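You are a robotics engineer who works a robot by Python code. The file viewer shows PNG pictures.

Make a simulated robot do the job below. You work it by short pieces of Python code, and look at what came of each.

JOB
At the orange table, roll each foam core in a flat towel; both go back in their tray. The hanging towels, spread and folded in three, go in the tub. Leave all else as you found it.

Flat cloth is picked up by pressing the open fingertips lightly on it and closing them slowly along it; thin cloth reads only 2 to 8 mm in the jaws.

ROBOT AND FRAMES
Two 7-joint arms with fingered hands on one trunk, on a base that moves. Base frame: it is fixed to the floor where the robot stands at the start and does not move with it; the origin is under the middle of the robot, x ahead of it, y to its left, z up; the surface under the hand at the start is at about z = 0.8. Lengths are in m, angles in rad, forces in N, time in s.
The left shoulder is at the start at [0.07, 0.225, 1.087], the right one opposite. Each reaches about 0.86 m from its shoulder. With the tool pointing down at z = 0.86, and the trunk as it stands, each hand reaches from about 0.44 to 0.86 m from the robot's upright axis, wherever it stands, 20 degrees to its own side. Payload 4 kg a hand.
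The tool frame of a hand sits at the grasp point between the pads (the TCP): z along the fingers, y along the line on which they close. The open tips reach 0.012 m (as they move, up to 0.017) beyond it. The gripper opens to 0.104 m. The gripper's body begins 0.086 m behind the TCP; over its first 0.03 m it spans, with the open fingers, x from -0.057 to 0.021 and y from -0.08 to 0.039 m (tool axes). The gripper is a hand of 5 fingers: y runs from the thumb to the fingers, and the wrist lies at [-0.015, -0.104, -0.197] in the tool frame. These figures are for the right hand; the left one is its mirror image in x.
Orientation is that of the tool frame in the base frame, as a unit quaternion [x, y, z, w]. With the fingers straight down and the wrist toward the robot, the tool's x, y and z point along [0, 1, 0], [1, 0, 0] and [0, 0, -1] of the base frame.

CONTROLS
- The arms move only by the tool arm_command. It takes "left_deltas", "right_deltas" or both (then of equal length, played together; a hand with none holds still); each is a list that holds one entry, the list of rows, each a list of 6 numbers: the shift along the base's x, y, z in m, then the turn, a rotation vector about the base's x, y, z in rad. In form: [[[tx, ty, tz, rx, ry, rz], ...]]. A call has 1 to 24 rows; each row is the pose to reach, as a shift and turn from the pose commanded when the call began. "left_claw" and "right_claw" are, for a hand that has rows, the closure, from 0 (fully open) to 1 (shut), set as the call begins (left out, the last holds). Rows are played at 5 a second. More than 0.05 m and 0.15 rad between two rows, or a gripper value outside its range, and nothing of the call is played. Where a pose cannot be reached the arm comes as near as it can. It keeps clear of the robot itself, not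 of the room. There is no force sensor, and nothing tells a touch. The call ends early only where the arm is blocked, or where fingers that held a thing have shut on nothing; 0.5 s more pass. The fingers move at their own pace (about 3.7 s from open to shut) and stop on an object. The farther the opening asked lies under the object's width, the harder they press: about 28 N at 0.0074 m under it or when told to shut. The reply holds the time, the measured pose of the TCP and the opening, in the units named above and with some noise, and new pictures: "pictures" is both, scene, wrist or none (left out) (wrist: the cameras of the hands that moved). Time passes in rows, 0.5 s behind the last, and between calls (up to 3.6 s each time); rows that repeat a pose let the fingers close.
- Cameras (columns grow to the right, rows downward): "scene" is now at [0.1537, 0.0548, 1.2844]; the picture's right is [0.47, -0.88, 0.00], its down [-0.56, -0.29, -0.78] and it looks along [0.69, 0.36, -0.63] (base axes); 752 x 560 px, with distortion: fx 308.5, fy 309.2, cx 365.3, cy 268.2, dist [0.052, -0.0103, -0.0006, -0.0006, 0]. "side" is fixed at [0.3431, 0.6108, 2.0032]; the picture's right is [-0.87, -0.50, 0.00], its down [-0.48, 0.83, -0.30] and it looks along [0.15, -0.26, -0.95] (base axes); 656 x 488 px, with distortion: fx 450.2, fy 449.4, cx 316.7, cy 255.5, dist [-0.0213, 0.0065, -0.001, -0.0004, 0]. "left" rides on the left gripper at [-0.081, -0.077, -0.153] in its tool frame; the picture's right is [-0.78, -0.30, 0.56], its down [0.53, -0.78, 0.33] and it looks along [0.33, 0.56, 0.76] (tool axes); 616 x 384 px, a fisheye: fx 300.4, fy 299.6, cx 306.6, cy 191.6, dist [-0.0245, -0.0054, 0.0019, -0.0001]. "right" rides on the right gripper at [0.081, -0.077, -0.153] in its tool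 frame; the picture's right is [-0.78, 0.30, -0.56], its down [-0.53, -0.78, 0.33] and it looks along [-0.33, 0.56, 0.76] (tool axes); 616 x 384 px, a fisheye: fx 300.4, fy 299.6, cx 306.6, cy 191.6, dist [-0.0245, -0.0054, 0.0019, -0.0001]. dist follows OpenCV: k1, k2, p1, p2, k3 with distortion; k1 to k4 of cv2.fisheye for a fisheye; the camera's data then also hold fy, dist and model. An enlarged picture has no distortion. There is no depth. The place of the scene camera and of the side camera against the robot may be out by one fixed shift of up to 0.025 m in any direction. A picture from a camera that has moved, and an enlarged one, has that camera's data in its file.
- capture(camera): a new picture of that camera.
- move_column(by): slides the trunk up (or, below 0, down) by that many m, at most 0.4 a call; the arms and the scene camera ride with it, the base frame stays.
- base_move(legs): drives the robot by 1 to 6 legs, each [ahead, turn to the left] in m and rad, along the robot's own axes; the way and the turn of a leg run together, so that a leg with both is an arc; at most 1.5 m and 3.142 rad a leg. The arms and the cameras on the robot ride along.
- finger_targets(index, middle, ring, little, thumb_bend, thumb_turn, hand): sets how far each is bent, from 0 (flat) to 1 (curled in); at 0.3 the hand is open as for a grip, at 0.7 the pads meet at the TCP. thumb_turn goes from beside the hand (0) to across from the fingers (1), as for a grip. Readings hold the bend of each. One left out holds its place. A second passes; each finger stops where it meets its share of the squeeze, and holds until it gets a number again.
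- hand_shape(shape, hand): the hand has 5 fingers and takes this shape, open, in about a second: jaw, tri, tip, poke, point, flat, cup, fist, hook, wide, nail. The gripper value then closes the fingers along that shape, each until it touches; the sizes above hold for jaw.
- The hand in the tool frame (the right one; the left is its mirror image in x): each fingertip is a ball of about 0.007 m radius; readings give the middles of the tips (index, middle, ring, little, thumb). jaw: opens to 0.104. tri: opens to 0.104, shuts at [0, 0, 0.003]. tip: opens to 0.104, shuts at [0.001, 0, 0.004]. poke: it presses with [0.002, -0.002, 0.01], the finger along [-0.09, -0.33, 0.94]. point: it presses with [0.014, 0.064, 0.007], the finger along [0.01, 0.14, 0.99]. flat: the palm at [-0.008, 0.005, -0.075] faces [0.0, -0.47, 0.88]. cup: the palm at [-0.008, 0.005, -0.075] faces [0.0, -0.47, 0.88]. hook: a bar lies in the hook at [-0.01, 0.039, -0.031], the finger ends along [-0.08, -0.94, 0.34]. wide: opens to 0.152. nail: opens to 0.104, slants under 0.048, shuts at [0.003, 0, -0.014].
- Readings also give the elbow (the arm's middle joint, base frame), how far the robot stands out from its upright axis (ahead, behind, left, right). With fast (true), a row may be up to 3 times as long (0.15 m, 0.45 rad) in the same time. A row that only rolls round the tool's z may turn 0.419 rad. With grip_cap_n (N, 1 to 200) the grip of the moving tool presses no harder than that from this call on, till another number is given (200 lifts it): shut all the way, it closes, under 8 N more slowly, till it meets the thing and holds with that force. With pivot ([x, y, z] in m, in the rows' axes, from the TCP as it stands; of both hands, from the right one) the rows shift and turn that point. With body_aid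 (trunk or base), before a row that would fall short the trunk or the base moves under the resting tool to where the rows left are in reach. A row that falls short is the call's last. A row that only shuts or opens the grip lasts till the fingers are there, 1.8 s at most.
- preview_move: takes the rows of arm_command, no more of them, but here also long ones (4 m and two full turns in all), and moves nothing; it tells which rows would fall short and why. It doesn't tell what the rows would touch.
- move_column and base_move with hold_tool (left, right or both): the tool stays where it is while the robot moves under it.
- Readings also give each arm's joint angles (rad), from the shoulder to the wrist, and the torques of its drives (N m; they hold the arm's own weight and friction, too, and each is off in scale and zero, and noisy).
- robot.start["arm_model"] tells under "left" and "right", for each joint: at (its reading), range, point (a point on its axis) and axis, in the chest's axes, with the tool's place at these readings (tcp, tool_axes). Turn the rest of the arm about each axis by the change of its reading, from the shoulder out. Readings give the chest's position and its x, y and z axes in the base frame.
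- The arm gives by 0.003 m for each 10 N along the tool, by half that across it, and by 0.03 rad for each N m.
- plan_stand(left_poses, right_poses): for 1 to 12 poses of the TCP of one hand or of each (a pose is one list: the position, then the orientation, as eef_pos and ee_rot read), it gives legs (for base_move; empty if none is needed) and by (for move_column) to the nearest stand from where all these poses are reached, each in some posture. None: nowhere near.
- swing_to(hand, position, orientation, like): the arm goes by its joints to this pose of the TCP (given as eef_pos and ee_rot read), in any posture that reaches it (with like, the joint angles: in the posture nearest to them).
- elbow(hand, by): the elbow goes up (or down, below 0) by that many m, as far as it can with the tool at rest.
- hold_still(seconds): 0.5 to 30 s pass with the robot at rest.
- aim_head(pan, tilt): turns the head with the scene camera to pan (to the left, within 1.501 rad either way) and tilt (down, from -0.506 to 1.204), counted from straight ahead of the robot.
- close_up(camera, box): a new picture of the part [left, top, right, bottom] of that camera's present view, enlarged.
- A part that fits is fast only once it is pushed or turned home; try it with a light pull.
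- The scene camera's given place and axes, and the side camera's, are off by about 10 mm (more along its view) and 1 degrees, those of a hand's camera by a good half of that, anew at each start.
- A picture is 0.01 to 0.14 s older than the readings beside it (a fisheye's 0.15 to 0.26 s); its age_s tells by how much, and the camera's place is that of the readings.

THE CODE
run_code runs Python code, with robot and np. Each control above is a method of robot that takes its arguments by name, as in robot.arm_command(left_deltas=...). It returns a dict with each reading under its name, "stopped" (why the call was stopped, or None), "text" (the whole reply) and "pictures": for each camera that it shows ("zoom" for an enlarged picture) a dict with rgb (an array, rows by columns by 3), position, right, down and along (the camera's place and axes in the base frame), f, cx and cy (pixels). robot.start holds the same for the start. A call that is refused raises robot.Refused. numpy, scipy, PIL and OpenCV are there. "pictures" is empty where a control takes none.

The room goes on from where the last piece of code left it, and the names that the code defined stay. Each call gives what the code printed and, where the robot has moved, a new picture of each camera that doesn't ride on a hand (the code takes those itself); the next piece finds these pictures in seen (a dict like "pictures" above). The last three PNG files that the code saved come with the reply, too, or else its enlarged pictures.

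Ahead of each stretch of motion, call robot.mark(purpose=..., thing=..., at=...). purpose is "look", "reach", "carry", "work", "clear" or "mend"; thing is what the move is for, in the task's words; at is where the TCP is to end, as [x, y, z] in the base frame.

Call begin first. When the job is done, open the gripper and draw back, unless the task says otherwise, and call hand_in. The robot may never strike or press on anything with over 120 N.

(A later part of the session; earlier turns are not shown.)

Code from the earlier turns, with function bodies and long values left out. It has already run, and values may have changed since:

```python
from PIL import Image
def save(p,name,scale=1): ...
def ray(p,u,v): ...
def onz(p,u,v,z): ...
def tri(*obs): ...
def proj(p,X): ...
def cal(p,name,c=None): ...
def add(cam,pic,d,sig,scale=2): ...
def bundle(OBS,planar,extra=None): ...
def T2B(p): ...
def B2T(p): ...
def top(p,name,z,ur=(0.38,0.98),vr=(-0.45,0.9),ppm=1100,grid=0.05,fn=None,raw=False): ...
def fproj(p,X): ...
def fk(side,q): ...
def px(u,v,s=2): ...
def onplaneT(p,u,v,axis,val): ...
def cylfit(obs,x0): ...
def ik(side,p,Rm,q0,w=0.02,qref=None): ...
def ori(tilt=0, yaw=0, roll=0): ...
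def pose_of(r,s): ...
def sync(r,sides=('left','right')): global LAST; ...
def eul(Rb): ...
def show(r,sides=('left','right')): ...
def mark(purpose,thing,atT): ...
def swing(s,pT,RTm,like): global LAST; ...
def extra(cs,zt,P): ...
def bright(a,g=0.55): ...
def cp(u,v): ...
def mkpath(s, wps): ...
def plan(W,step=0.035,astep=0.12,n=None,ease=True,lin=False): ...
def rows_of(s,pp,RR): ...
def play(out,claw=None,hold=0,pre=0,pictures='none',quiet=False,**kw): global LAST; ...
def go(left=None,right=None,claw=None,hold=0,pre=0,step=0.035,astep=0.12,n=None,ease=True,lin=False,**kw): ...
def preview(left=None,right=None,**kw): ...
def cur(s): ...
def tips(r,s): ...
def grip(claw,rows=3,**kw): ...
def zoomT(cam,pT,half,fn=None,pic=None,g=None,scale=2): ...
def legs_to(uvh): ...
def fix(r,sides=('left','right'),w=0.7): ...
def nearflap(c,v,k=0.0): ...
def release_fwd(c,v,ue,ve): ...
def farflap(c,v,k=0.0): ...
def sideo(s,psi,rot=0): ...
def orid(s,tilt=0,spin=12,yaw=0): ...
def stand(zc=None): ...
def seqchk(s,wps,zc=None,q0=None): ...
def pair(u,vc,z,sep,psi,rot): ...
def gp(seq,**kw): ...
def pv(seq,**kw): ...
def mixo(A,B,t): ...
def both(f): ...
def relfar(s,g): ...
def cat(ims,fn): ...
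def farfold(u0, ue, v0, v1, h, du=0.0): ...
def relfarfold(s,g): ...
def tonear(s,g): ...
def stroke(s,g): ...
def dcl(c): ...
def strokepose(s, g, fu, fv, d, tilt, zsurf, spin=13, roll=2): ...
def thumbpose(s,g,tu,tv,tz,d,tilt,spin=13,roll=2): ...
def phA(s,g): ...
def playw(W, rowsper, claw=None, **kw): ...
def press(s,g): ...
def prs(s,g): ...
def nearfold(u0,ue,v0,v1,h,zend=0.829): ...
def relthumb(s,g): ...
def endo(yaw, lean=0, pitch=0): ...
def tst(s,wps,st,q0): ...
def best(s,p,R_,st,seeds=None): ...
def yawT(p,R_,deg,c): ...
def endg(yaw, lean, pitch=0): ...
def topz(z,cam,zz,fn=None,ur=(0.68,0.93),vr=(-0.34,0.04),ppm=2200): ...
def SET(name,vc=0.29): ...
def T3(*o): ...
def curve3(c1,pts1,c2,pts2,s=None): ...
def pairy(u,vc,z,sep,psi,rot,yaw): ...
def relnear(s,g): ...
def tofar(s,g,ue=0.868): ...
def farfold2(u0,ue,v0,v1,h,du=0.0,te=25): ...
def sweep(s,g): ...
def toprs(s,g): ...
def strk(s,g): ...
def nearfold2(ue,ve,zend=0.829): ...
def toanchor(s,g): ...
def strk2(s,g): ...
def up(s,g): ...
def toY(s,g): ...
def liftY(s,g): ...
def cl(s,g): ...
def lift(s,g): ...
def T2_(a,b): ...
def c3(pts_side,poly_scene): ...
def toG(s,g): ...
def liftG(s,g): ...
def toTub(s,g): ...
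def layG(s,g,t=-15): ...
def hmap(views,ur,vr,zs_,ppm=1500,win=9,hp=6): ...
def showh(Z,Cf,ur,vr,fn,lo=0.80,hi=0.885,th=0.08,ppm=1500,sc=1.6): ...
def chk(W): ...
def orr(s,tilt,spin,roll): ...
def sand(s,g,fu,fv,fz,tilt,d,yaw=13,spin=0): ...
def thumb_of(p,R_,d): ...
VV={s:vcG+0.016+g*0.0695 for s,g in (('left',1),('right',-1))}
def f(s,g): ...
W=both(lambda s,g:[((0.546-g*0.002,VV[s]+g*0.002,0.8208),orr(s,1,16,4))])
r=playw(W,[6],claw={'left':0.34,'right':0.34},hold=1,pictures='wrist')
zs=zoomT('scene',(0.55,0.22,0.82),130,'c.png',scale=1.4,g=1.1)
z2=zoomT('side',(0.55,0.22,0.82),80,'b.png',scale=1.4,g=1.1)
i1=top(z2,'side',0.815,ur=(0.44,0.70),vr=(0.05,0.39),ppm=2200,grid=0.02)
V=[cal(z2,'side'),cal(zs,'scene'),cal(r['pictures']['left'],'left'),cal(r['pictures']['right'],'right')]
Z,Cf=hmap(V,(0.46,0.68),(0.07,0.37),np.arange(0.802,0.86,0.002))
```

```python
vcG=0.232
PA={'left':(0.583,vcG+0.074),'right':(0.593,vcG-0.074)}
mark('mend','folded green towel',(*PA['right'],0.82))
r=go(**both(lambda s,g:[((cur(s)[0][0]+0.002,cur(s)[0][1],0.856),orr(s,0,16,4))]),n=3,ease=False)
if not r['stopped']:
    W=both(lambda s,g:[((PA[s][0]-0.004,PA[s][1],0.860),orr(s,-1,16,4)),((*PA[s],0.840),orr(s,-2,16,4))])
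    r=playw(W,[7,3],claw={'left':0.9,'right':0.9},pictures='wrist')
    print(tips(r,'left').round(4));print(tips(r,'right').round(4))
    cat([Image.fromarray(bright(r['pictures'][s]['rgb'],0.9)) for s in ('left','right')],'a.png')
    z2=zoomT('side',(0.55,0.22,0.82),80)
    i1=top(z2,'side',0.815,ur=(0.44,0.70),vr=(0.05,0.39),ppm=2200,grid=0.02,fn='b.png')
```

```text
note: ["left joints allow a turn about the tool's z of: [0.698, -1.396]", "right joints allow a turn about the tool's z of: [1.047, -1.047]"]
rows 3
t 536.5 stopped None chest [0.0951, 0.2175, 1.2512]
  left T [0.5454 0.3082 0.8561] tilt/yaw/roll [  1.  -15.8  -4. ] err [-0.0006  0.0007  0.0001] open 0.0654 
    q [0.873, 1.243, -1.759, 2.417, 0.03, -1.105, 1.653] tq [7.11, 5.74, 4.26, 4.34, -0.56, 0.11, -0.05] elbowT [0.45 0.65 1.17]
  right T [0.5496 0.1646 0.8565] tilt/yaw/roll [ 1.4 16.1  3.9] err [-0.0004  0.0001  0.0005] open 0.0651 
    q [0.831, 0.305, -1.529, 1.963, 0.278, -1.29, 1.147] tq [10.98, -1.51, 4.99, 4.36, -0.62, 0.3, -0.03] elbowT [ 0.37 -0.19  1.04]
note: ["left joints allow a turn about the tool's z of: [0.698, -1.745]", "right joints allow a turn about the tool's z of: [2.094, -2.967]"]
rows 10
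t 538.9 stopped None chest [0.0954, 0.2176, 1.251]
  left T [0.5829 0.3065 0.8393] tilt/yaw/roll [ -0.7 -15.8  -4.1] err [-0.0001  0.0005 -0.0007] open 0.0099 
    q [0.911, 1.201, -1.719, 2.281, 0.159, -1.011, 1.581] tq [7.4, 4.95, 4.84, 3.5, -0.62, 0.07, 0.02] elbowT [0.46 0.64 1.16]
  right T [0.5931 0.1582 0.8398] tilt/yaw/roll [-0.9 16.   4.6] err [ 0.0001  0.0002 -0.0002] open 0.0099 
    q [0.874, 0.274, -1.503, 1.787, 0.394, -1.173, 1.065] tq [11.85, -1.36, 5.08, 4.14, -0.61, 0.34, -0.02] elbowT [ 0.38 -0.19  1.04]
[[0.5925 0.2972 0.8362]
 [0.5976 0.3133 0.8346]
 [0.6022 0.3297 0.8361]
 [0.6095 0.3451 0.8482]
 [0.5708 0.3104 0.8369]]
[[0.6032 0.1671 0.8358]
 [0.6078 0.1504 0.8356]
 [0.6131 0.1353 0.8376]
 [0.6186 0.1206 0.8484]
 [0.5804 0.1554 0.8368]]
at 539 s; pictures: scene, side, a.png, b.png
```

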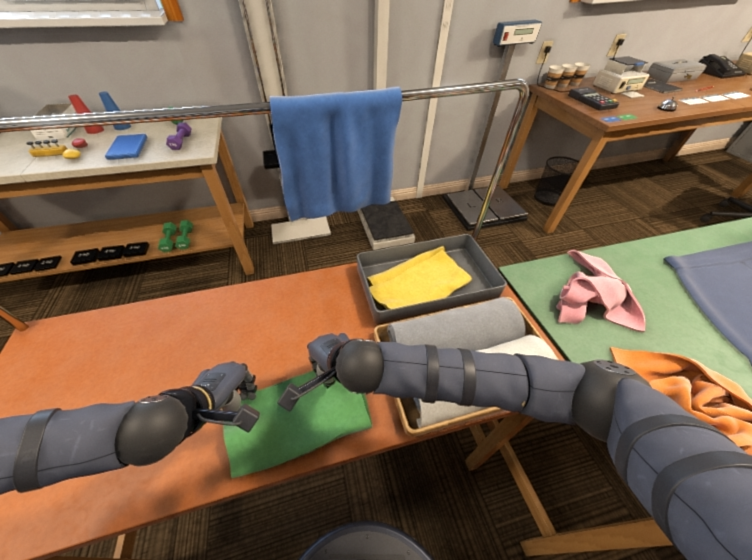

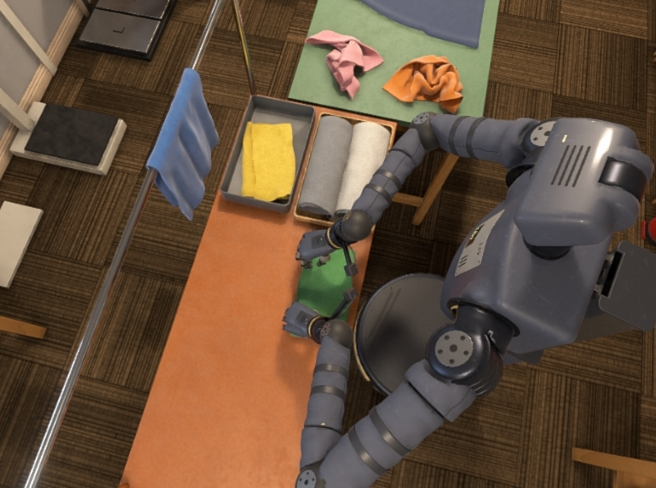

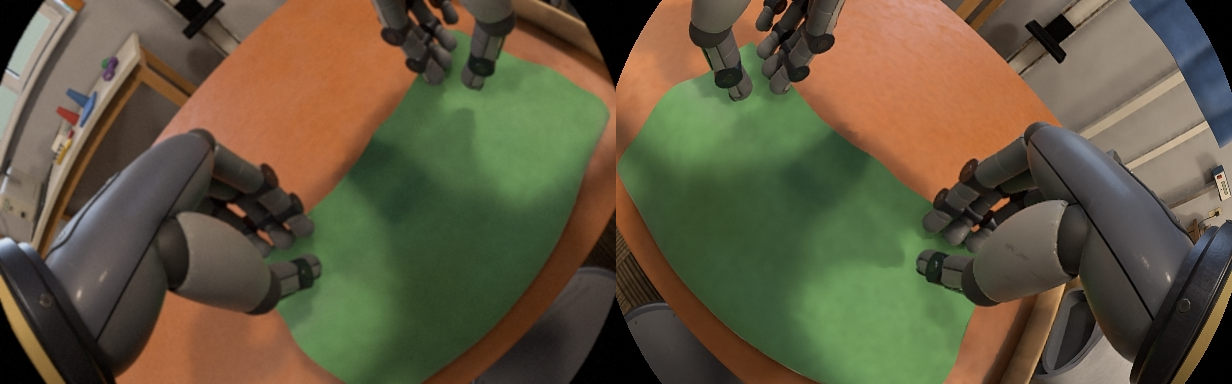

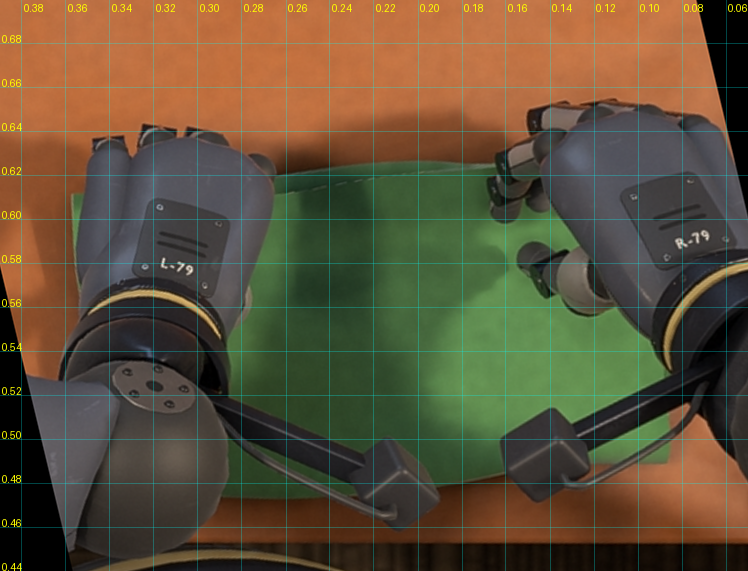

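```python
zs=zoomT('scene',(0.80,-0.14,0.82),62,'a.png',scale=1.4,g=1.2)
z2=zoomT('side',(0.81,-0.14,0.83),72)
cat([topz(z2,'side',0.818),topz(zs,'scene',0.818)],'b.png')
V=[cal(z2,'side'),cal(zs,'scene')]
Z,Cf=hmap(V,(0.70,0.92),(-0.32,0.02),np.arange(0.802,0.87,0.002))
showh(Z,Cf,(0.70,0.92),(-0.32,0.02),'c.png',hi=0.86)
```

```text
at 539 s; pictures: a.png, b.png, c.png
```

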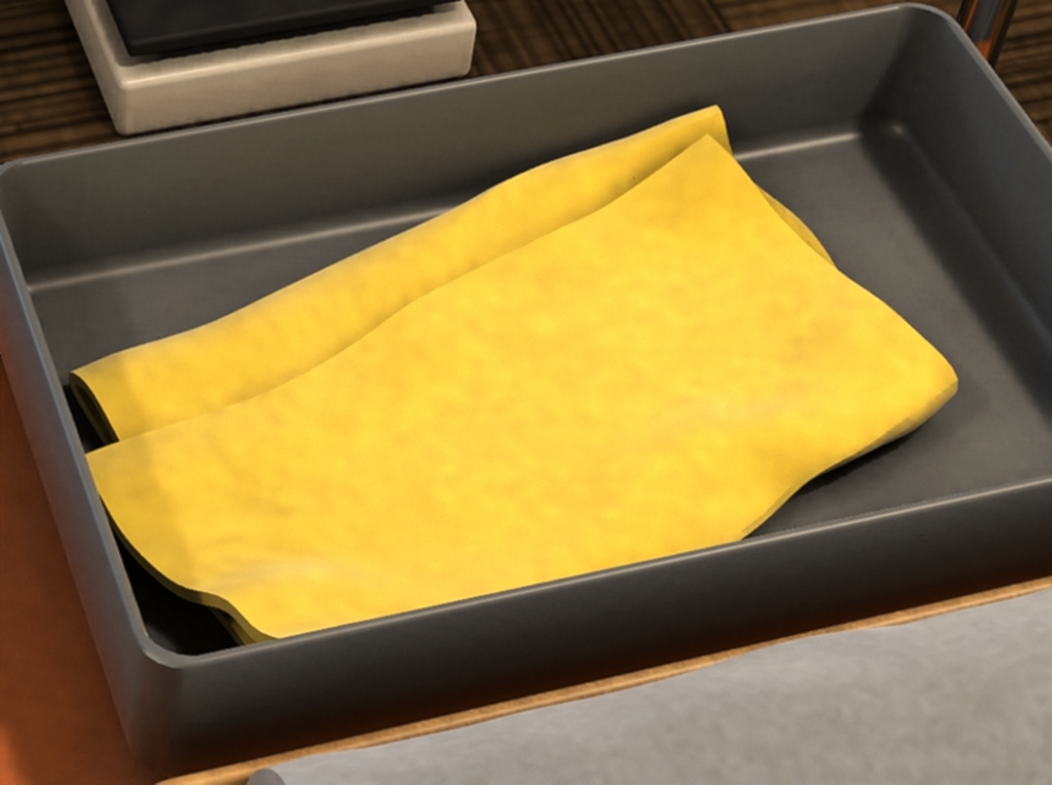

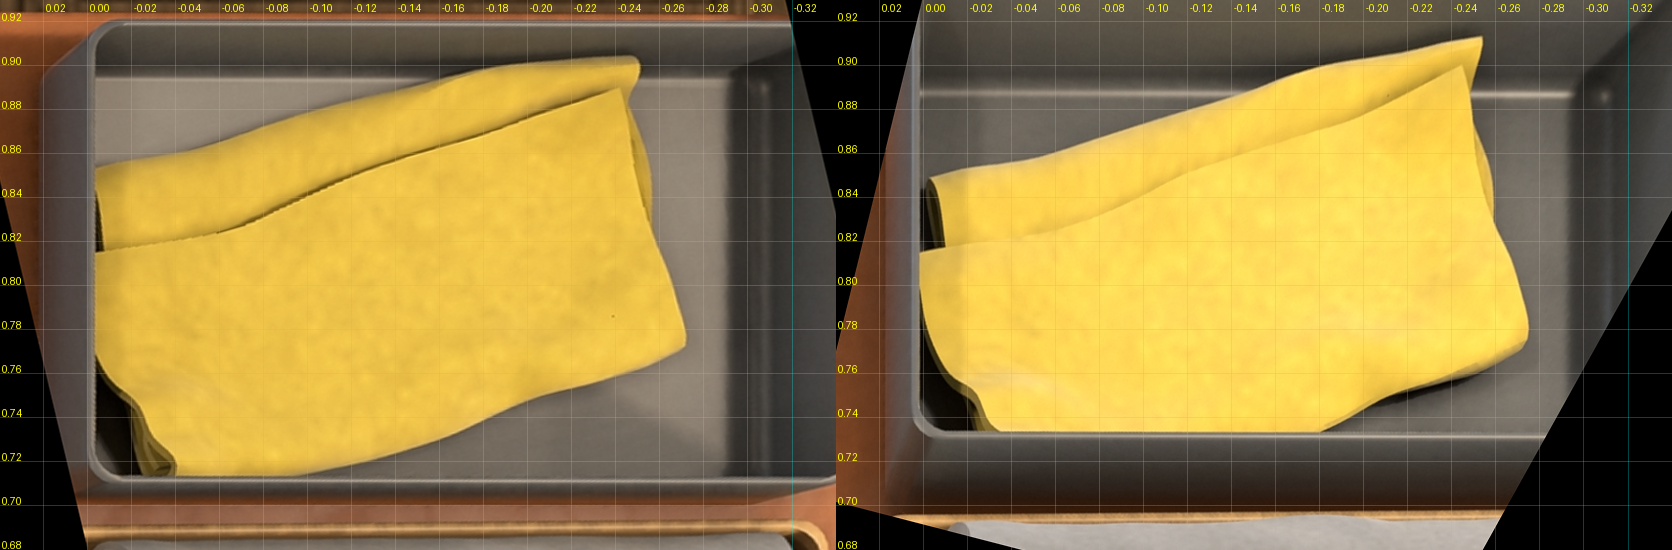

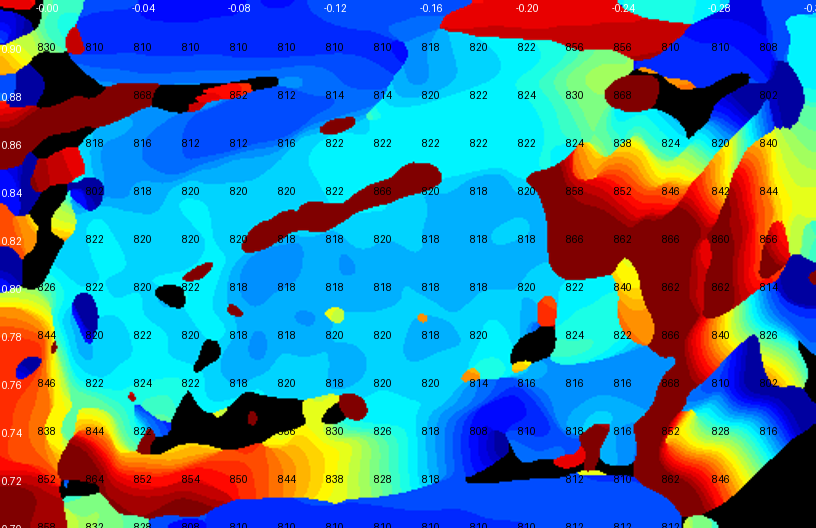

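```python
YA={'left':(0.779,-0.056),'right':(0.822,-0.220)}
YB={'left':(0.795,-0.074),'right':(0.800,-0.2425)}
def f(s,g):
    p=cur(s)[0];u,v=YA[s]
    return [((p[0]+0.04,p[1]-0.025,0.89),orr(s,1,16,3)),((0.72-g*0.01,0.5*(p[1]+v),0.925),orid(s,2,16,2)),((u-0.005,v+0.03,0.91),orid(s,1,16,5)),((u,v,0.855),orid(s,1,16,6))]
W=both(f)
W2=both(lambda s,g:W[s]+[((*YA[s],0.8235),orid(s,1,16,6)),((*YB[s],0.8235),orid(s,1,16,-6))])
if chk(W2):
    mark('mend','folded yellow towel',(*YB['right'],0.8235))
    r=go(**W,step=0.04,claw={'left':0.5,'right':0.5},pictures='wrist')
    print(tips(r,'left').round(4));print(tips(r,'right').round(4))
    cat([Image.fromarray(bright(r['pictures'][s]['rgb'],1.1)) for s in ('left','right')],'a.png')
    zg=zoomT('side',(0.55,0.23,0.82),80);zs=zoomT('scene',(0.55,0.23,0.82),130)
    cat([top(zg,'side',0.815,ur=(0.42,0.68),vr=(0.05,0.39),ppm=2200,grid=0.02),top(zs,'scene',0.815,ur=(0.42,0.68),vr=(0.05,0.39),ppm=2200,grid=0.02)],'b.png')
```

```text
20 ['right hand would fall short: row 17 (row 17: the arm is stretched; short by 0.024 m and 0.0 rad; another posture of the arm reaches the last pose; with body_aid the robot']
at 539 s; pictures: scene, side
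```

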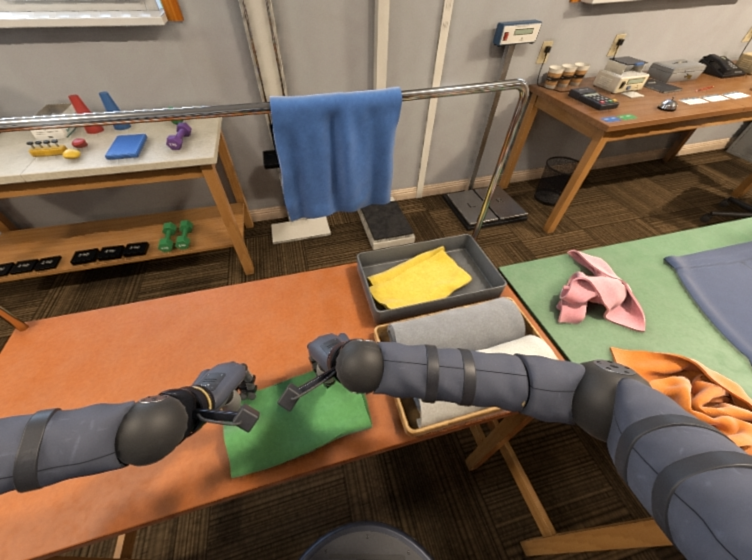

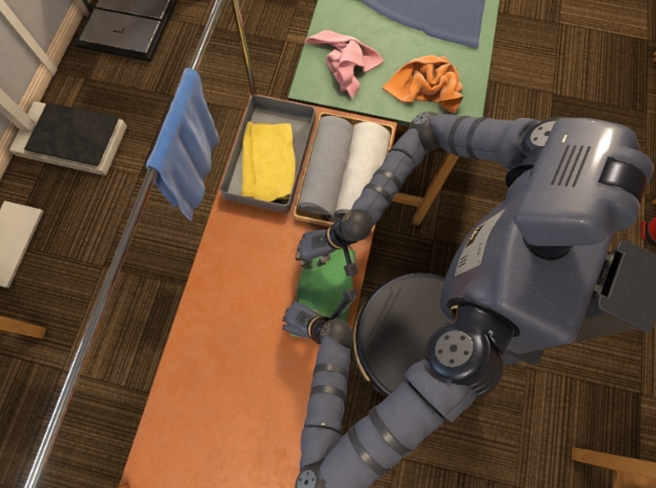

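```python
YA={'left':(0.776,-0.056),'right':(0.803,-0.215)}
YB={'left':(0.792,-0.073),'right':(0.782,-0.235)}
Y0={'left':2,'right':-1};Y1={'left':-6,'right':-9}
def f(s,g):
    p=cur(s)[0];u,v=YA[s]
    return [((p[0]+0.04,p[1]-0.025,0.89),orr(s,1,16,3)),((0.72-g*0.008,0.5*(p[1]+v),0.925),orid(s,2,16,0)),((u-0.005,v+0.03,0.91),orid(s,1,16,Y0[s])),((u,v,0.855),orid(s,1,16,Y0[s]))]
W=both(f)
W2=both(lambda s,g:W[s]+[((*YA[s],0.8235),orid(s,1,16,Y0[s])),((*YB[s],0.8235),orid(s,1,16,Y1[s]))])
if chk(W2):
    mark('mend','folded yellow towel',(*YB['right'],0.8235))
    r=go(**W,step=0.04,claw={'left':0.5,'right':0.5},pictures='wrist')
    print(tips(r,'left').round(4));print(tips(r,'right').round(4))
    cat([Image.fromarray(bright(r['pictures'][s]['rgb'],1.1)) for s in ('left','right')],'a.png')
    zg=zoomT('side',(0.55,0.23,0.82),80);zs=zoomT('scene',(0.55,0.23,0.82),130)
    cat([top(zg,'side',0.815,ur=(0.42,0.68),vr=(0.05,0.39),ppm=2200,grid=0.02),top(zs,'scene',0.815,ur=(0.42,0.68),vr=(0.05,0.39),ppm=2200,grid=0.02)],'b.png')
```

```text
19 ['every row is in reach']
note: ["left joints allow a turn about the tool's z of: [1.222, -0.524]", "right joints allow a turn about the tool's z of: [1.571, -0.175]"]
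rows 15
t 542.3 stopped None chest [0.0952, 0.2171, 1.2514]
  left T [ 0.7761 -0.0562  0.8547] tilt/yaw/roll [  1.  -14.    0.1] err [ 0.0001 -0.0002 -0.0003] open 0.0515 
    q [1.18, -0.065, -1.574, 0.878, 0.609, -1.045, 1.243] tq [18.57, -2.08, 4.43, 2.01, -0.68, 0.2, 0.03] elbowT [0.56 0.26 1.13]
  right T [ 0.8034 -0.2148  0.8548] tilt/yaw/roll [ 1.  15.2 -0.2] err [ 0.0004  0.0002 -0.0002] open 0.0499 
    q [1.11, 0.417, -1.197, 0.721, 1.401, -0.735, -0.389] tq [18.88, 2.53, 3.56, 2.96, 0.13, 0.63, 0.01] elbowT [ 0.4  -0.24  1.12]
[[ 0.8064 -0.07    0.8501]
 [ 0.81   -0.054   0.8507]
 [ 0.816  -0.0387  0.8555]
 [ 0.8215 -0.0241  0.8671]
 [ 0.7433 -0.0475  0.8519]]
[[ 0.834  -0.1999  0.8514]
 [ 0.8382 -0.2163  0.8515]
 [ 0.8435 -0.2318  0.8548]
 [ 0.8494 -0.2468  0.8688]
 [ 0.7708 -0.2229  0.8518]]
at 542 s; pictures: scene, side, a.png, b.png
```

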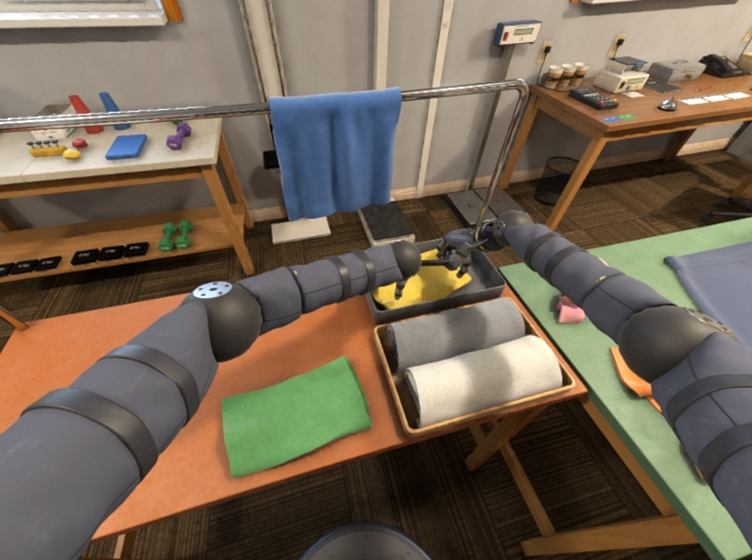

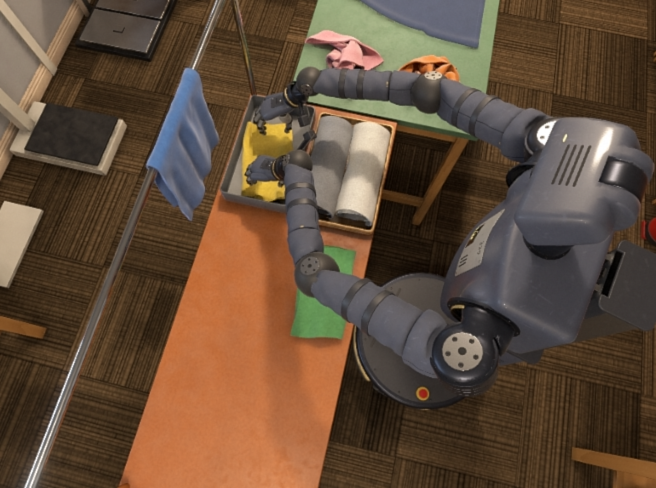

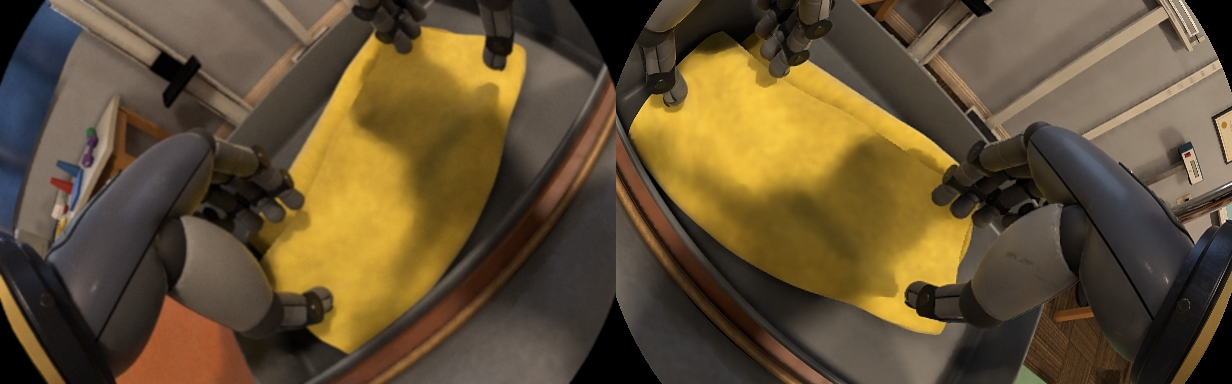

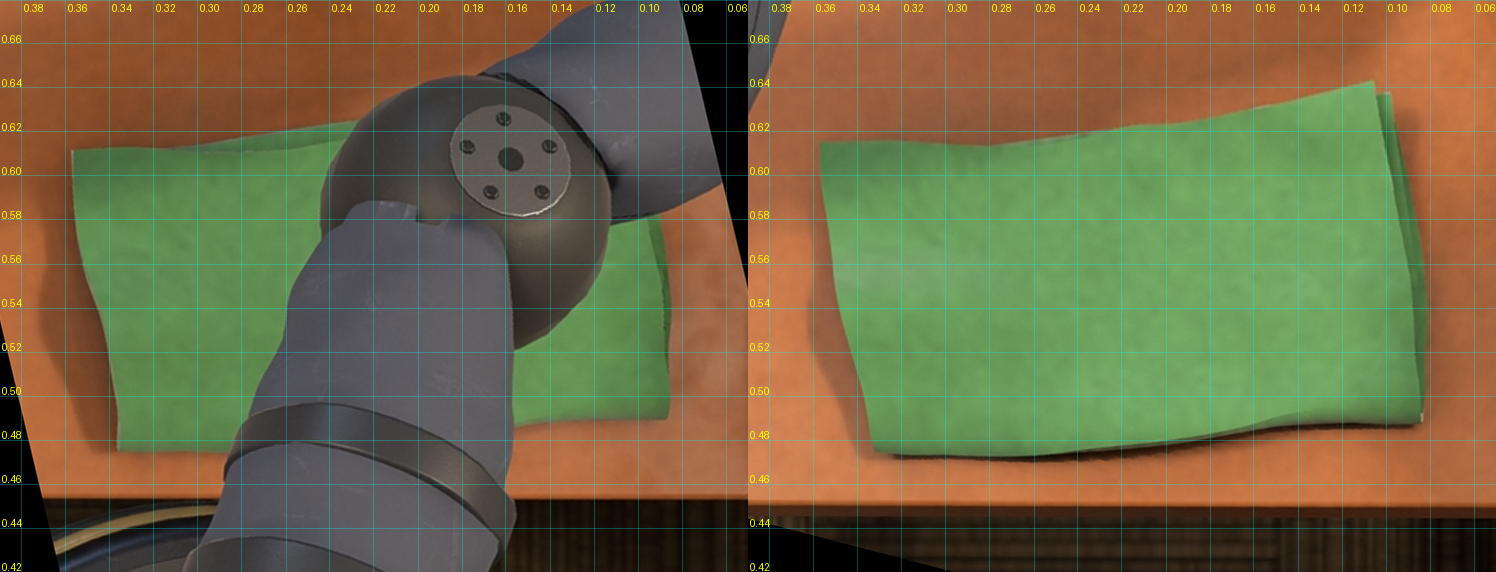

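```python
YB={'left':(0.794,-0.073),'right':(0.780,-0.235)}
r=go(**both(lambda s,g:[((*YA[s],0.8235),orid(s,1,16,Y0[s]))]),n=4)
if not r['stopped']:
    r=go(**both(lambda s,g:[((*YB[s],0.8235),orid(s,1,16,Y1[s]-2))]),n=6,pictures='wrist')
    print(tips(r,'left').round(4));print(tips(r,'right').round(4))
    cat([Image.fromarray(bright(r['pictures'][s]['rgb'],1.1)) for s in ('left','right')],'a.png')
    z2=zoomT('side',(0.81,-0.14,0.83),72);topz(z2,'side',0.818).save('b.png')
```

```text
note: ["left joints allow a turn about the tool's z of: [0.698, -0.349]", "right joints allow a turn about the tool's z of: [0.0, 0.0]"]
rows 4
t 543.5 stopped None chest [0.0939, 0.2174, 1.2515]
  left T [ 0.776  -0.0561  0.8257] tilt/yaw/roll [  1.2 -14.    0.2] err [ 0.     -0.0001  0.0022] open 0.0521 
    q [1.131, -0.103, -1.581, 0.777, 0.576, -0.974, 1.237] tq [15.92, -2.87, 3.25, 1.93, -0.23, 0.11, 0.0] elbowT [0.55 0.25 1.11]
  right T [ 0.8031 -0.2147  0.8255] tilt/yaw/roll [ 1.2 15.2 -0.3] err [0.0001 0.0003 0.002 ] open 0.0512 
    q [1.075, 0.354, -1.162, 0.595, 1.436, -0.691, -0.501] tq [16.09, 1.24, 2.67, 2.54, 0.24, 0.32, -0.1] elbowT [ 0.41 -0.22  1.11]
note: ["left joints allow a turn about the tool's z of: [0.349, -0.175]", "right joints allow a turn about the tool's z of: [0.0, 0.0]"]
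rows 6
t 545.4 stopped None chest [0.0941, 0.2176, 1.2518]
  left T [ 0.7933 -0.0728  0.8254] tilt/yaw/roll [  0.9 -24.    0.5] err [-0.0007  0.0002  0.0019] open 0.0521 
    q [1.14, -0.18, -1.545, 0.567, 0.703, -0.794, 0.925] tq [16.69, -3.01, 2.81, 1.07, -0.22, 0.49, -0.02] elbowT [0.54 0.23 1.12]
  right T [ 0.7801 -0.2342  0.8253] tilt/yaw/roll [1.1 5.2 0. ] err [0.0001 0.0008 0.0018] open 0.0524 
    q [1.058, 0.504, -1.285, 0.846, 1.244, -0.634, -0.045] tq [15.58, 3.03, 3.51, 1.48, -0.04, 0.1, -0.09] elbowT [ 0.38 -0.26  1.11]
[[ 0.8208 -0.0917  0.8207]
 [ 0.8287 -0.0771  0.8224]
 [ 0.8357 -0.0626  0.8262]
 [ 0.8436 -0.0492  0.838 ]
 [ 0.7635 -0.0592  0.8214]]
[[ 0.8119 -0.2249  0.8226]
 [ 0.8141 -0.2415  0.8226]
 [ 0.8166 -0.2579  0.8252]
 [ 0.8198 -0.2737  0.8391]
 [ 0.7466 -0.2365  0.8223]]
at 545 s; pictures: scene, side, a.png, b.png
```

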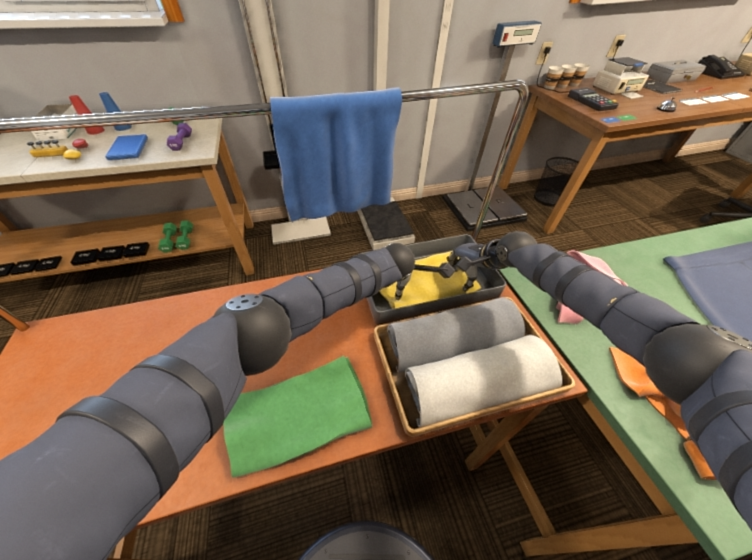

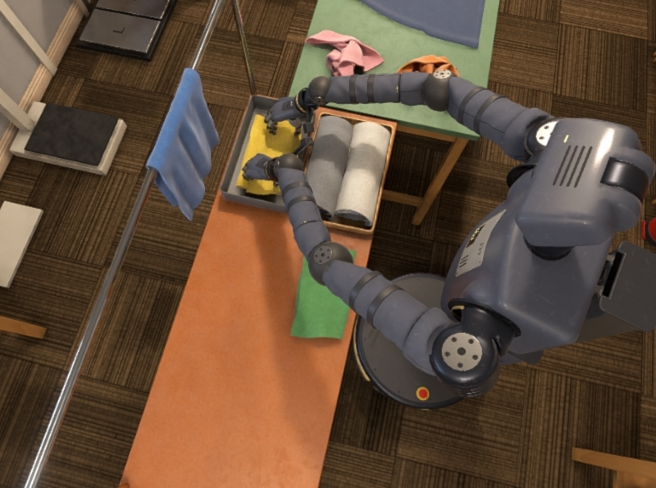

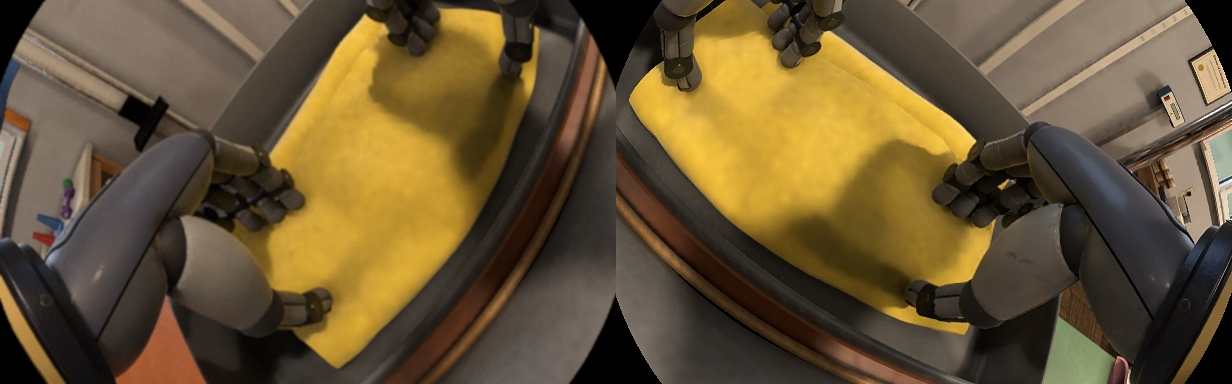

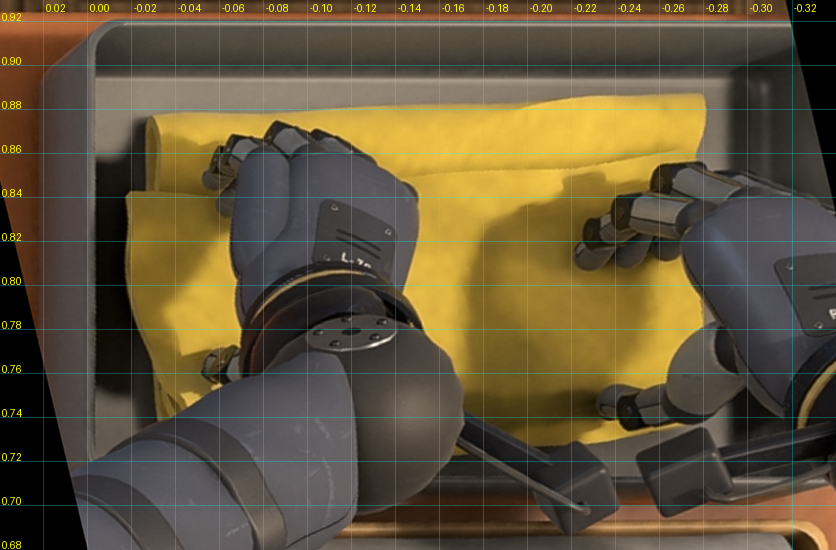

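```python
YW=15;d0=0.0665
FG={'left':(0.5225,0.293),'right':(0.5375,0.127)}
def f(s,g):
    p,R_=cur(s);A=sand(s,g,*FG[s],0.845,-2,d0,YW)
    return [((p[0]-0.002,p[1]+0.004,0.885),R_),((0.72,p[1]+0.4*(A[0][1]-p[1]),0.925),mixo(R_,A[1],0.5)),((0.58+(0.015 if s=='right' else 0),A[0][1]-0.04,0.885),A[1]),A]
W=both(f)
W2=both(lambda s,g:W[s]+[sand(s,g,*FG[s],0.8165,-2,d0,YW),sand(s,g,0.495,FG[s][1],0.8165,5,d0,YW),sand(s,g,0.472,FG[s][1],0.8165,42,d0,YW)])
if chk(W2):
    mark('reach','folded green towel',W2['right'][-1][0])
    r=go(**W,step=0.04,pictures='wrist')
    print(tips(r,'left').round(4));print(tips(r,'right').round(4))
    cat([Image.fromarray(bright(r['pictures'][s]['rgb'],1.0)) for s in ('left','right')],'a.png')
    z2=zoomT('side',(0.81,-0.14,0.83),72);topz(z2,'side',0.818).save('b.png')
```

```text
24 ['left hand would fall short: row 16 (row 16: joint 4 at its end (1 is at the shoulder); short by 0.01 m and 0.0 rad; another posture of the arm reaches the last pose; with']
at 545 s; pictures: scene, side
```

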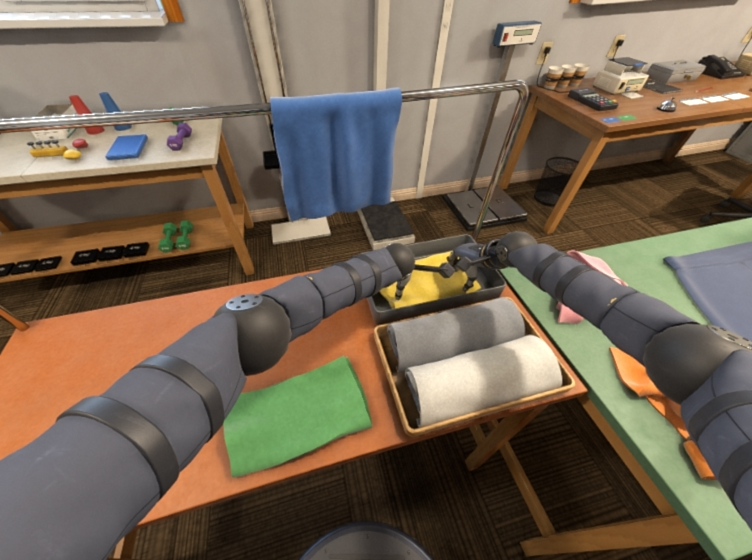

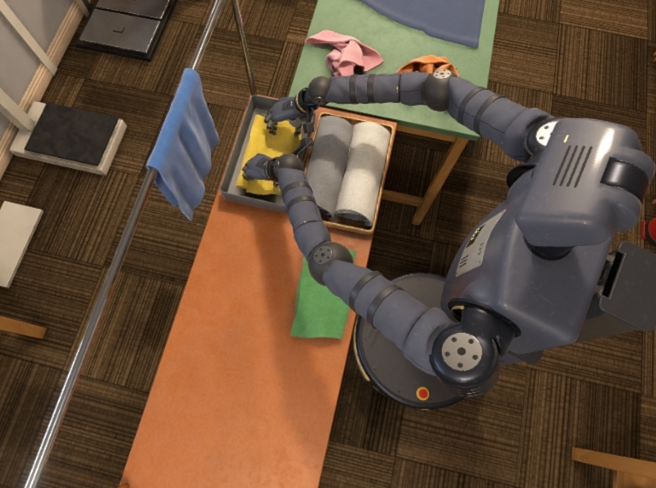

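```python
def f(s,g):
    p,R_=cur(s);A=sand(s,g,*FG[s],0.833,0,d0,YW)
    return [((p[0]-0.002,p[1]+0.004,0.885),R_),((0.72,p[1]+0.42*(A[0][1]-p[1]),0.922),mixo(R_,A[1],0.5)),((0.585+(0.015 if s=='right' else 0),A[0][1]-0.02,0.872),A[1]),((A[0][0]+0.03,A[0][1],0.849),A[1]),A]
W=both(f)
chk(W)
def nxt(s,g): return [sand(s,g,*FG[s],0.8165,0,d0,YW),sand(s,g,0.50,FG[s][1],0.8165,12,d0,YW),sand(s,g,0.472,FG[s][1],0.8165,42,d0,YW)]
chk(both(lambda s,g:W[s]+nxt(s,g)))
def nx2(s,g): return [sand(s,g,0.470,FG[s][1],0.8165,13,0.025,YW),((0.52,FG[s][1],0.85),orid(s,18,0,-g*YW)),((0.60,FG[s][1],0.92),orid(s,20,0,-g*YW)),((0.68,FG[s][1]-0.04,0.99),orid(s,20,0,-g*YW))]
chk(both(lambda s,g:W[s]+nxt(s,g)+nx2(s,g)))
seqchk('left',W['left']+nxt('left',1)+nx2('left',1))
seqchk('right',W['right']+nxt('right',-1)+nx2('right',-1))
```

```text
19 ['every row is in reach']
24 ['every row is in reach']
24 ['every row is in reach']
   left [ 0.792 -0.069  0.885] [ 1.14 -0.07 -1.32  0.83  0.56 -1.01  0.89] 0.0 elbow [0.56 0.26 1.12]
   left [0.72  0.083 0.922] [ 0.94  0.44 -1.18  1.72  0.46 -1.4   1.06] 0.0 elbow [0.55 0.43 1.08]
   left [0.585 0.279 0.872] [ 0.51  1.06 -1.16  2.35  0.23 -1.3   1.31] 0.0 elbow [0.44 0.63 1.1 ]
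   left [0.52  0.299 0.849] [ 0.28  1.12 -1.19  2.45 -0.02 -1.3   1.42] 0.0 elbow [0.4  0.65 1.1 ]
   left [0.49  0.299 0.837] [ 0.17  1.1  -1.2   2.47 -0.15 -1.33  1.44] 0.0 elbow [0.39 0.65 1.09]
   left [0.49  0.299 0.82 ] [ 0.12  1.07 -1.17  2.42 -0.18 -1.29  1.44] 0.0 elbow [0.38 0.64 1.08]
   left [0.467 0.299 0.813] [-0.07  1.05 -1.24  2.38 -0.66 -1.27  1.6 ] 0.0 elbow [0.34 0.65 1.07]
   left [0.445 0.298 0.797] [-0.15  0.89 -1.48  2.   -1.49 -1.47  2.03] 0.0 elbow [0.31 0.63 1.03]
   left [0.457 0.294 0.818] [-0.01  1.03 -1.35  2.4  -0.72 -1.34  1.63] 0.0 elbow [0.35 0.64 1.07]
   left [0.52  0.293 0.85 ] [ 0.05  1.09 -1.22  2.42 -0.62 -1.27  1.59] 0.0 elbow [0.37 0.65 1.08]
   left [0.6   0.293 0.92 ] [ 0.25  1.17 -1.03  2.47 -0.25 -1.22  1.45] 0.0 elbow [0.4  0.65 1.11]
   left [0.68  0.253 0.99 ] [ 0.57  1.   -0.9   2.37  0.15 -1.32  1.19] 0.0 elbow [0.46 0.61 1.1 ]
   right [ 0.778 -0.231  0.885] [ 1.05  0.56 -1.11  1.03  1.08 -0.82  0.05] 0.0 elbow [ 0.36 -0.27  1.12]
   right [ 0.72  -0.086  0.922] [ 0.96  0.56 -1.08  1.56  0.78 -1.08  0.45] 0.0 elbow [ 0.35 -0.27  1.09]
   right [0.6   0.101 0.872] [ 0.72  0.35 -1.23  1.9   0.35 -1.32  0.81] 0.0 elbow [ 0.34 -0.2   1.02]
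   right [0.535 0.121 0.849] [ 0.58  0.36 -1.3   2.04  0.18 -1.38  0.89] 0.0 elbow [ 0.3  -0.2   0.99]
   right [0.505 0.121 0.837] [ 0.51  0.39 -1.32  2.09  0.1  -1.39  0.9 ] 0.0 elbow [ 0.28 -0.2   0.98]
   right [0.505 0.121 0.82 ] [ 0.47  0.4  -1.32  2.05  0.07 -1.34  0.9 ] 0.0 elbow [ 0.27 -0.2   0.98]
   right [0.467 0.121 0.813] [ 0.28  0.5  -1.37  2.15 -0.33 -1.18  1.01] 0.0 elbow [ 0.2  -0.21  0.97]
   right [0.445 0.122 0.797] [ 0.21  0.6  -1.64  1.91 -1.33 -1.03  1.76] 0.0 elbow [ 0.17 -0.23  0.97]
   right [0.457 0.126 0.818] [ 0.4   0.52 -1.54  2.17 -0.36 -1.24  1.15] 0.0 elbow [ 0.23 -0.22  0.98]
   right [0.52  0.127 0.85 ] [ 0.44  0.47 -1.4   2.13 -0.29 -1.17  1.07] 0.0 elbow [ 0.25 -0.22  0.98]
   right [0.6   0.127 0.92 ] [ 0.62  0.38 -1.26  2.08 -0.05 -1.21  0.94] 0.0 elbow [ 0.31 -0.2   1.  ]
   right [0.68  0.087 0.99 ] [ 0.83  0.38 -1.11  1.96  0.27 -1.18  0.8 ] 0.0 elbow [ 0.36 -0.22  1.05]
at 545 s; pictures: scene, side
```

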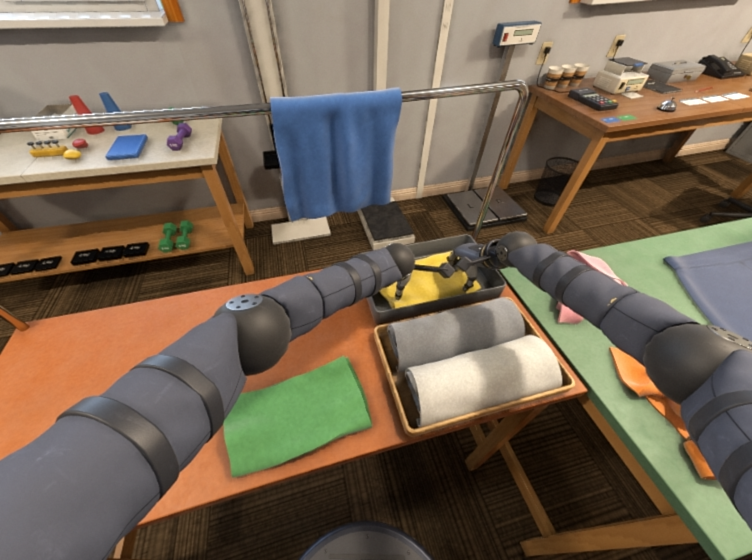

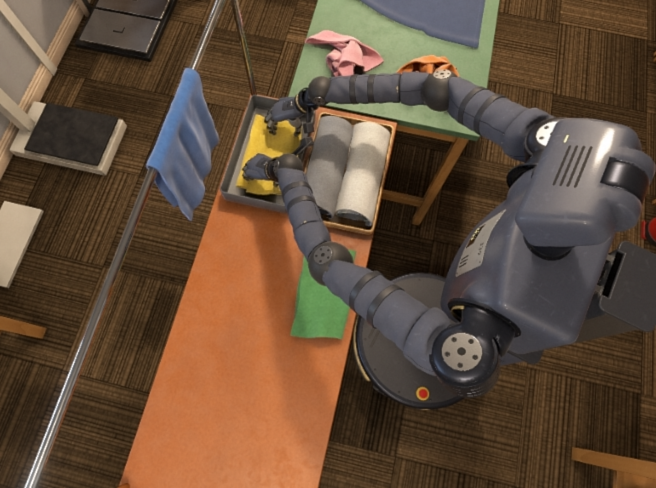

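```python
mark('reach','folded green towel',sand('right',-1,0.472,FG['right'][1],0.8165,13,0.025,YW)[0])
r=go(**W,step=0.04,pictures='wrist')
print(tips(r,'left').round(4));print(tips(r,'right').round(4))
cat([Image.fromarray(bright(r['pictures'][s]['rgb'],1.0)) for s in ('left','right')],'a.png')
z2=zoomT('side',(0.81,-0.14,0.83),72);topz(z2,'side',0.818).save('b.png')
```

```text
note: ["left joints allow a turn about the tool's z of: [1.222, -0.698]", "right joints allow a turn about the tool's z of: [0.873, -1.222]"]
rows 17
t 549.3 stopped None chest [0.0951, 0.2176, 1.2513]
  left T [0.4892 0.2997 0.8365] tilt/yaw/roll [ -0.2 -15.    0. ] err [-0.0005  0.0005 -0.0005] open 0.0521 
    q [0.768, 1.107, -1.852, 2.471, -0.131, -1.368, 1.724] tq [6.79, 4.85, 3.3, 5.08, -0.6, -0.24, -0.05] elbowT [0.46 0.63 1.13]
  right T [0.5048 0.121  0.8374] tilt/yaw/roll [ 0.1 15.2  0.1] err [0.0001 0.0002 0.0004] open 0.0521 
    q [0.798, 0.426, -1.614, 2.098, 0.185, -1.353, 1.196] tq [10.56, -0.24, 4.32, 4.33, -0.59, 0.2, -0.08] elbowT [ 0.34 -0.23  1.03]
[[0.5192 0.2853 0.8313]
 [0.5241 0.3013 0.8332]
 [0.5294 0.3165 0.8365]
 [0.5354 0.331  0.8481]
 [0.4563 0.3083 0.8333]]
[[0.5344 0.1355 0.8333]
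 [0.5388 0.1189 0.8335]
 [0.5449 0.104  0.8367]
 [0.551  0.0891 0.8506]
 [0.4721 0.113  0.8349]]
at 549 s; pictures: scene, side, a.png, b.png
```

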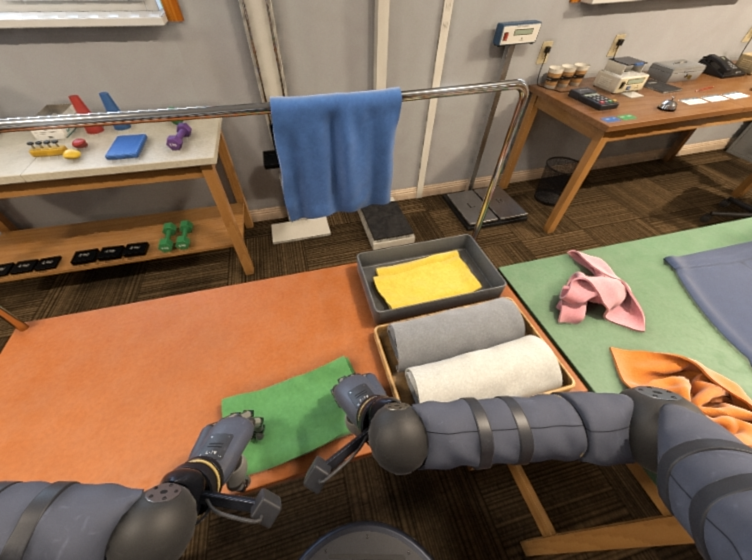

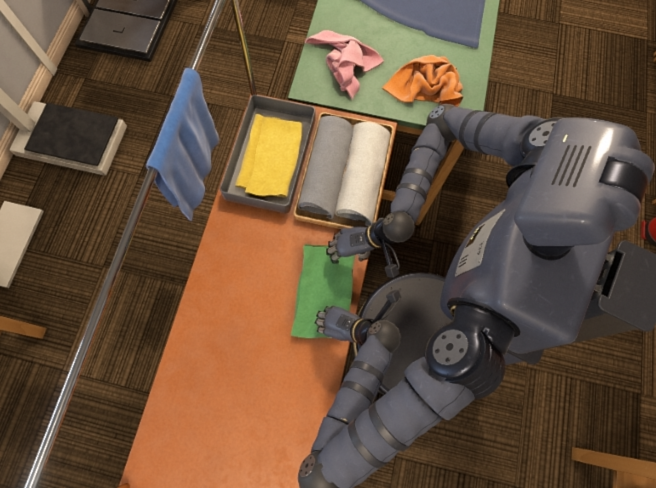

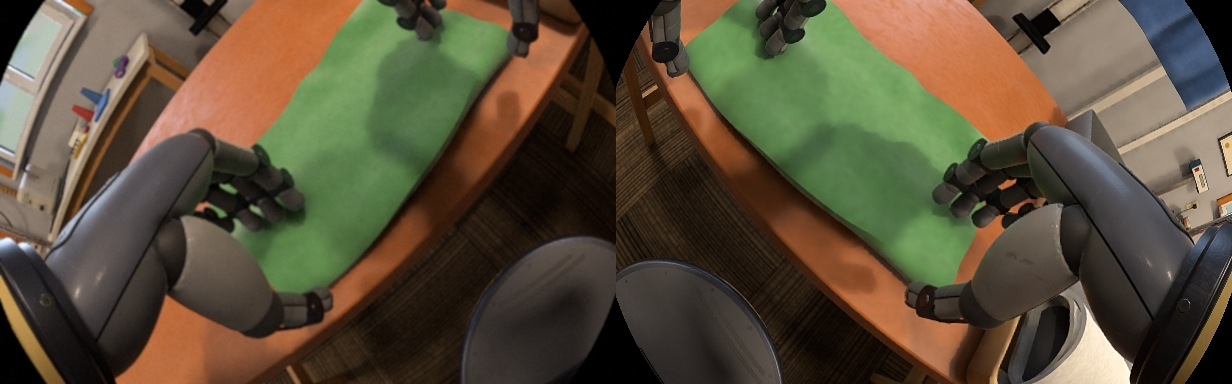

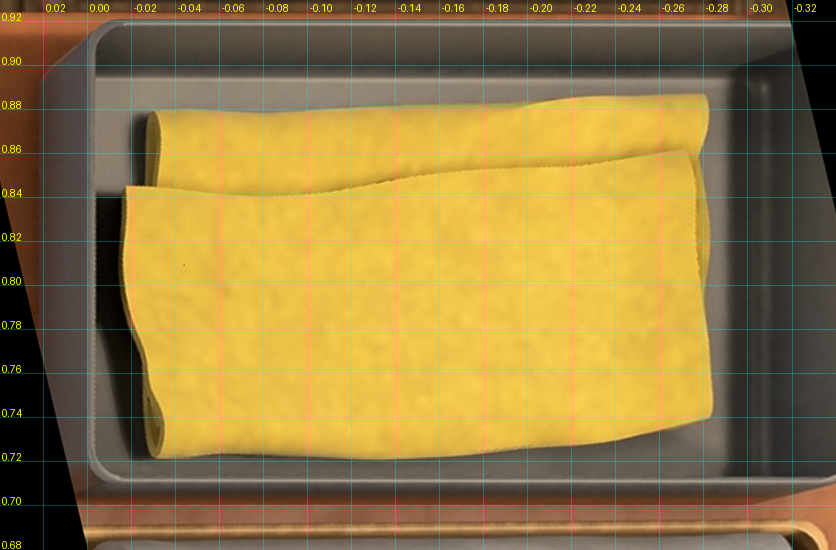

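```python
zf=0.8160
def f(s,g):
    u,v=FG[s];ue=0.472
    return [sand(s,g,u,v,zf,0,d0,YW),sand(s,g,u+0.5*(ue-u),v,zf,7,d0,YW),sand(s,g,u+0.8*(ue-u),v,zf,22,d0,YW),sand(s,g,ue,v,zf,42,d0,YW)]
W=both(f)
r=playw(W,[3,3,3,4],pictures='wrist')
print(tips(r,'left').round(4));print(tips(r,'right').round(4))
save(bright(r['pictures']['left']['rgb'],0.9),'a.png',1.5);save(bright(r['pictures']['right']['rgb'],0.9),'b.png',1.5)
zg=zoomT('side',(0.50,0.21,0.82),80);top(zg,'side',0.812,ur=(0.38,0.64),vr=(0.04,0.38),ppm=2200,grid=0.02,fn='c.png')
```

```text
note: ["left joints allow a turn about the tool's z of: [4.538, -2.793]", "right joints allow a turn about the tool's z of: [2.793, -3.142]"]
rows 13
t 552.6 stopped None chest [0.0951, 0.2173, 1.2518]
  left T [0.4442 0.2974 0.7972] tilt/yaw/roll [ 42.1 -15.1  -0.2] err [-0.0007 -0.0002  0.0005] open 0.0515 
    q [0.262, 0.85, -1.983, 2.0, -1.326, -1.745, 2.077] tq [0.75, 5.22, -0.38, 4.27, -0.42, -0.35, 0.0] elbowT [0.39 0.6  1.03]
  right T [0.4451 0.1223 0.7975] tilt/yaw/roll [42.2 15.1  0.1] err [ 0.0002 -0.0001  0.0008] open 0.0524 
    q [0.415, 0.562, -1.897, 1.911, -1.239, -1.216, 1.827] tq [2.87, 1.59, -0.14, 5.01, -0.54, -0.34, -0.01] elbowT [ 0.23 -0.24  0.98]
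[[0.469  0.2852 0.8174]
 [0.4729 0.3007 0.8171]
 [0.4758 0.3165 0.8203]
 [0.4738 0.3333 0.8302]
 [0.4219 0.3032 0.772 ]]
[[0.4694 0.1352 0.8161]
 [0.4736 0.1186 0.8162]
 [0.4771 0.103  0.8199]
 [0.4737 0.0855 0.8315]
 [0.4224 0.117  0.7731]]
at 553 s; pictures: scene, side, a.png, b.png, c.png
```

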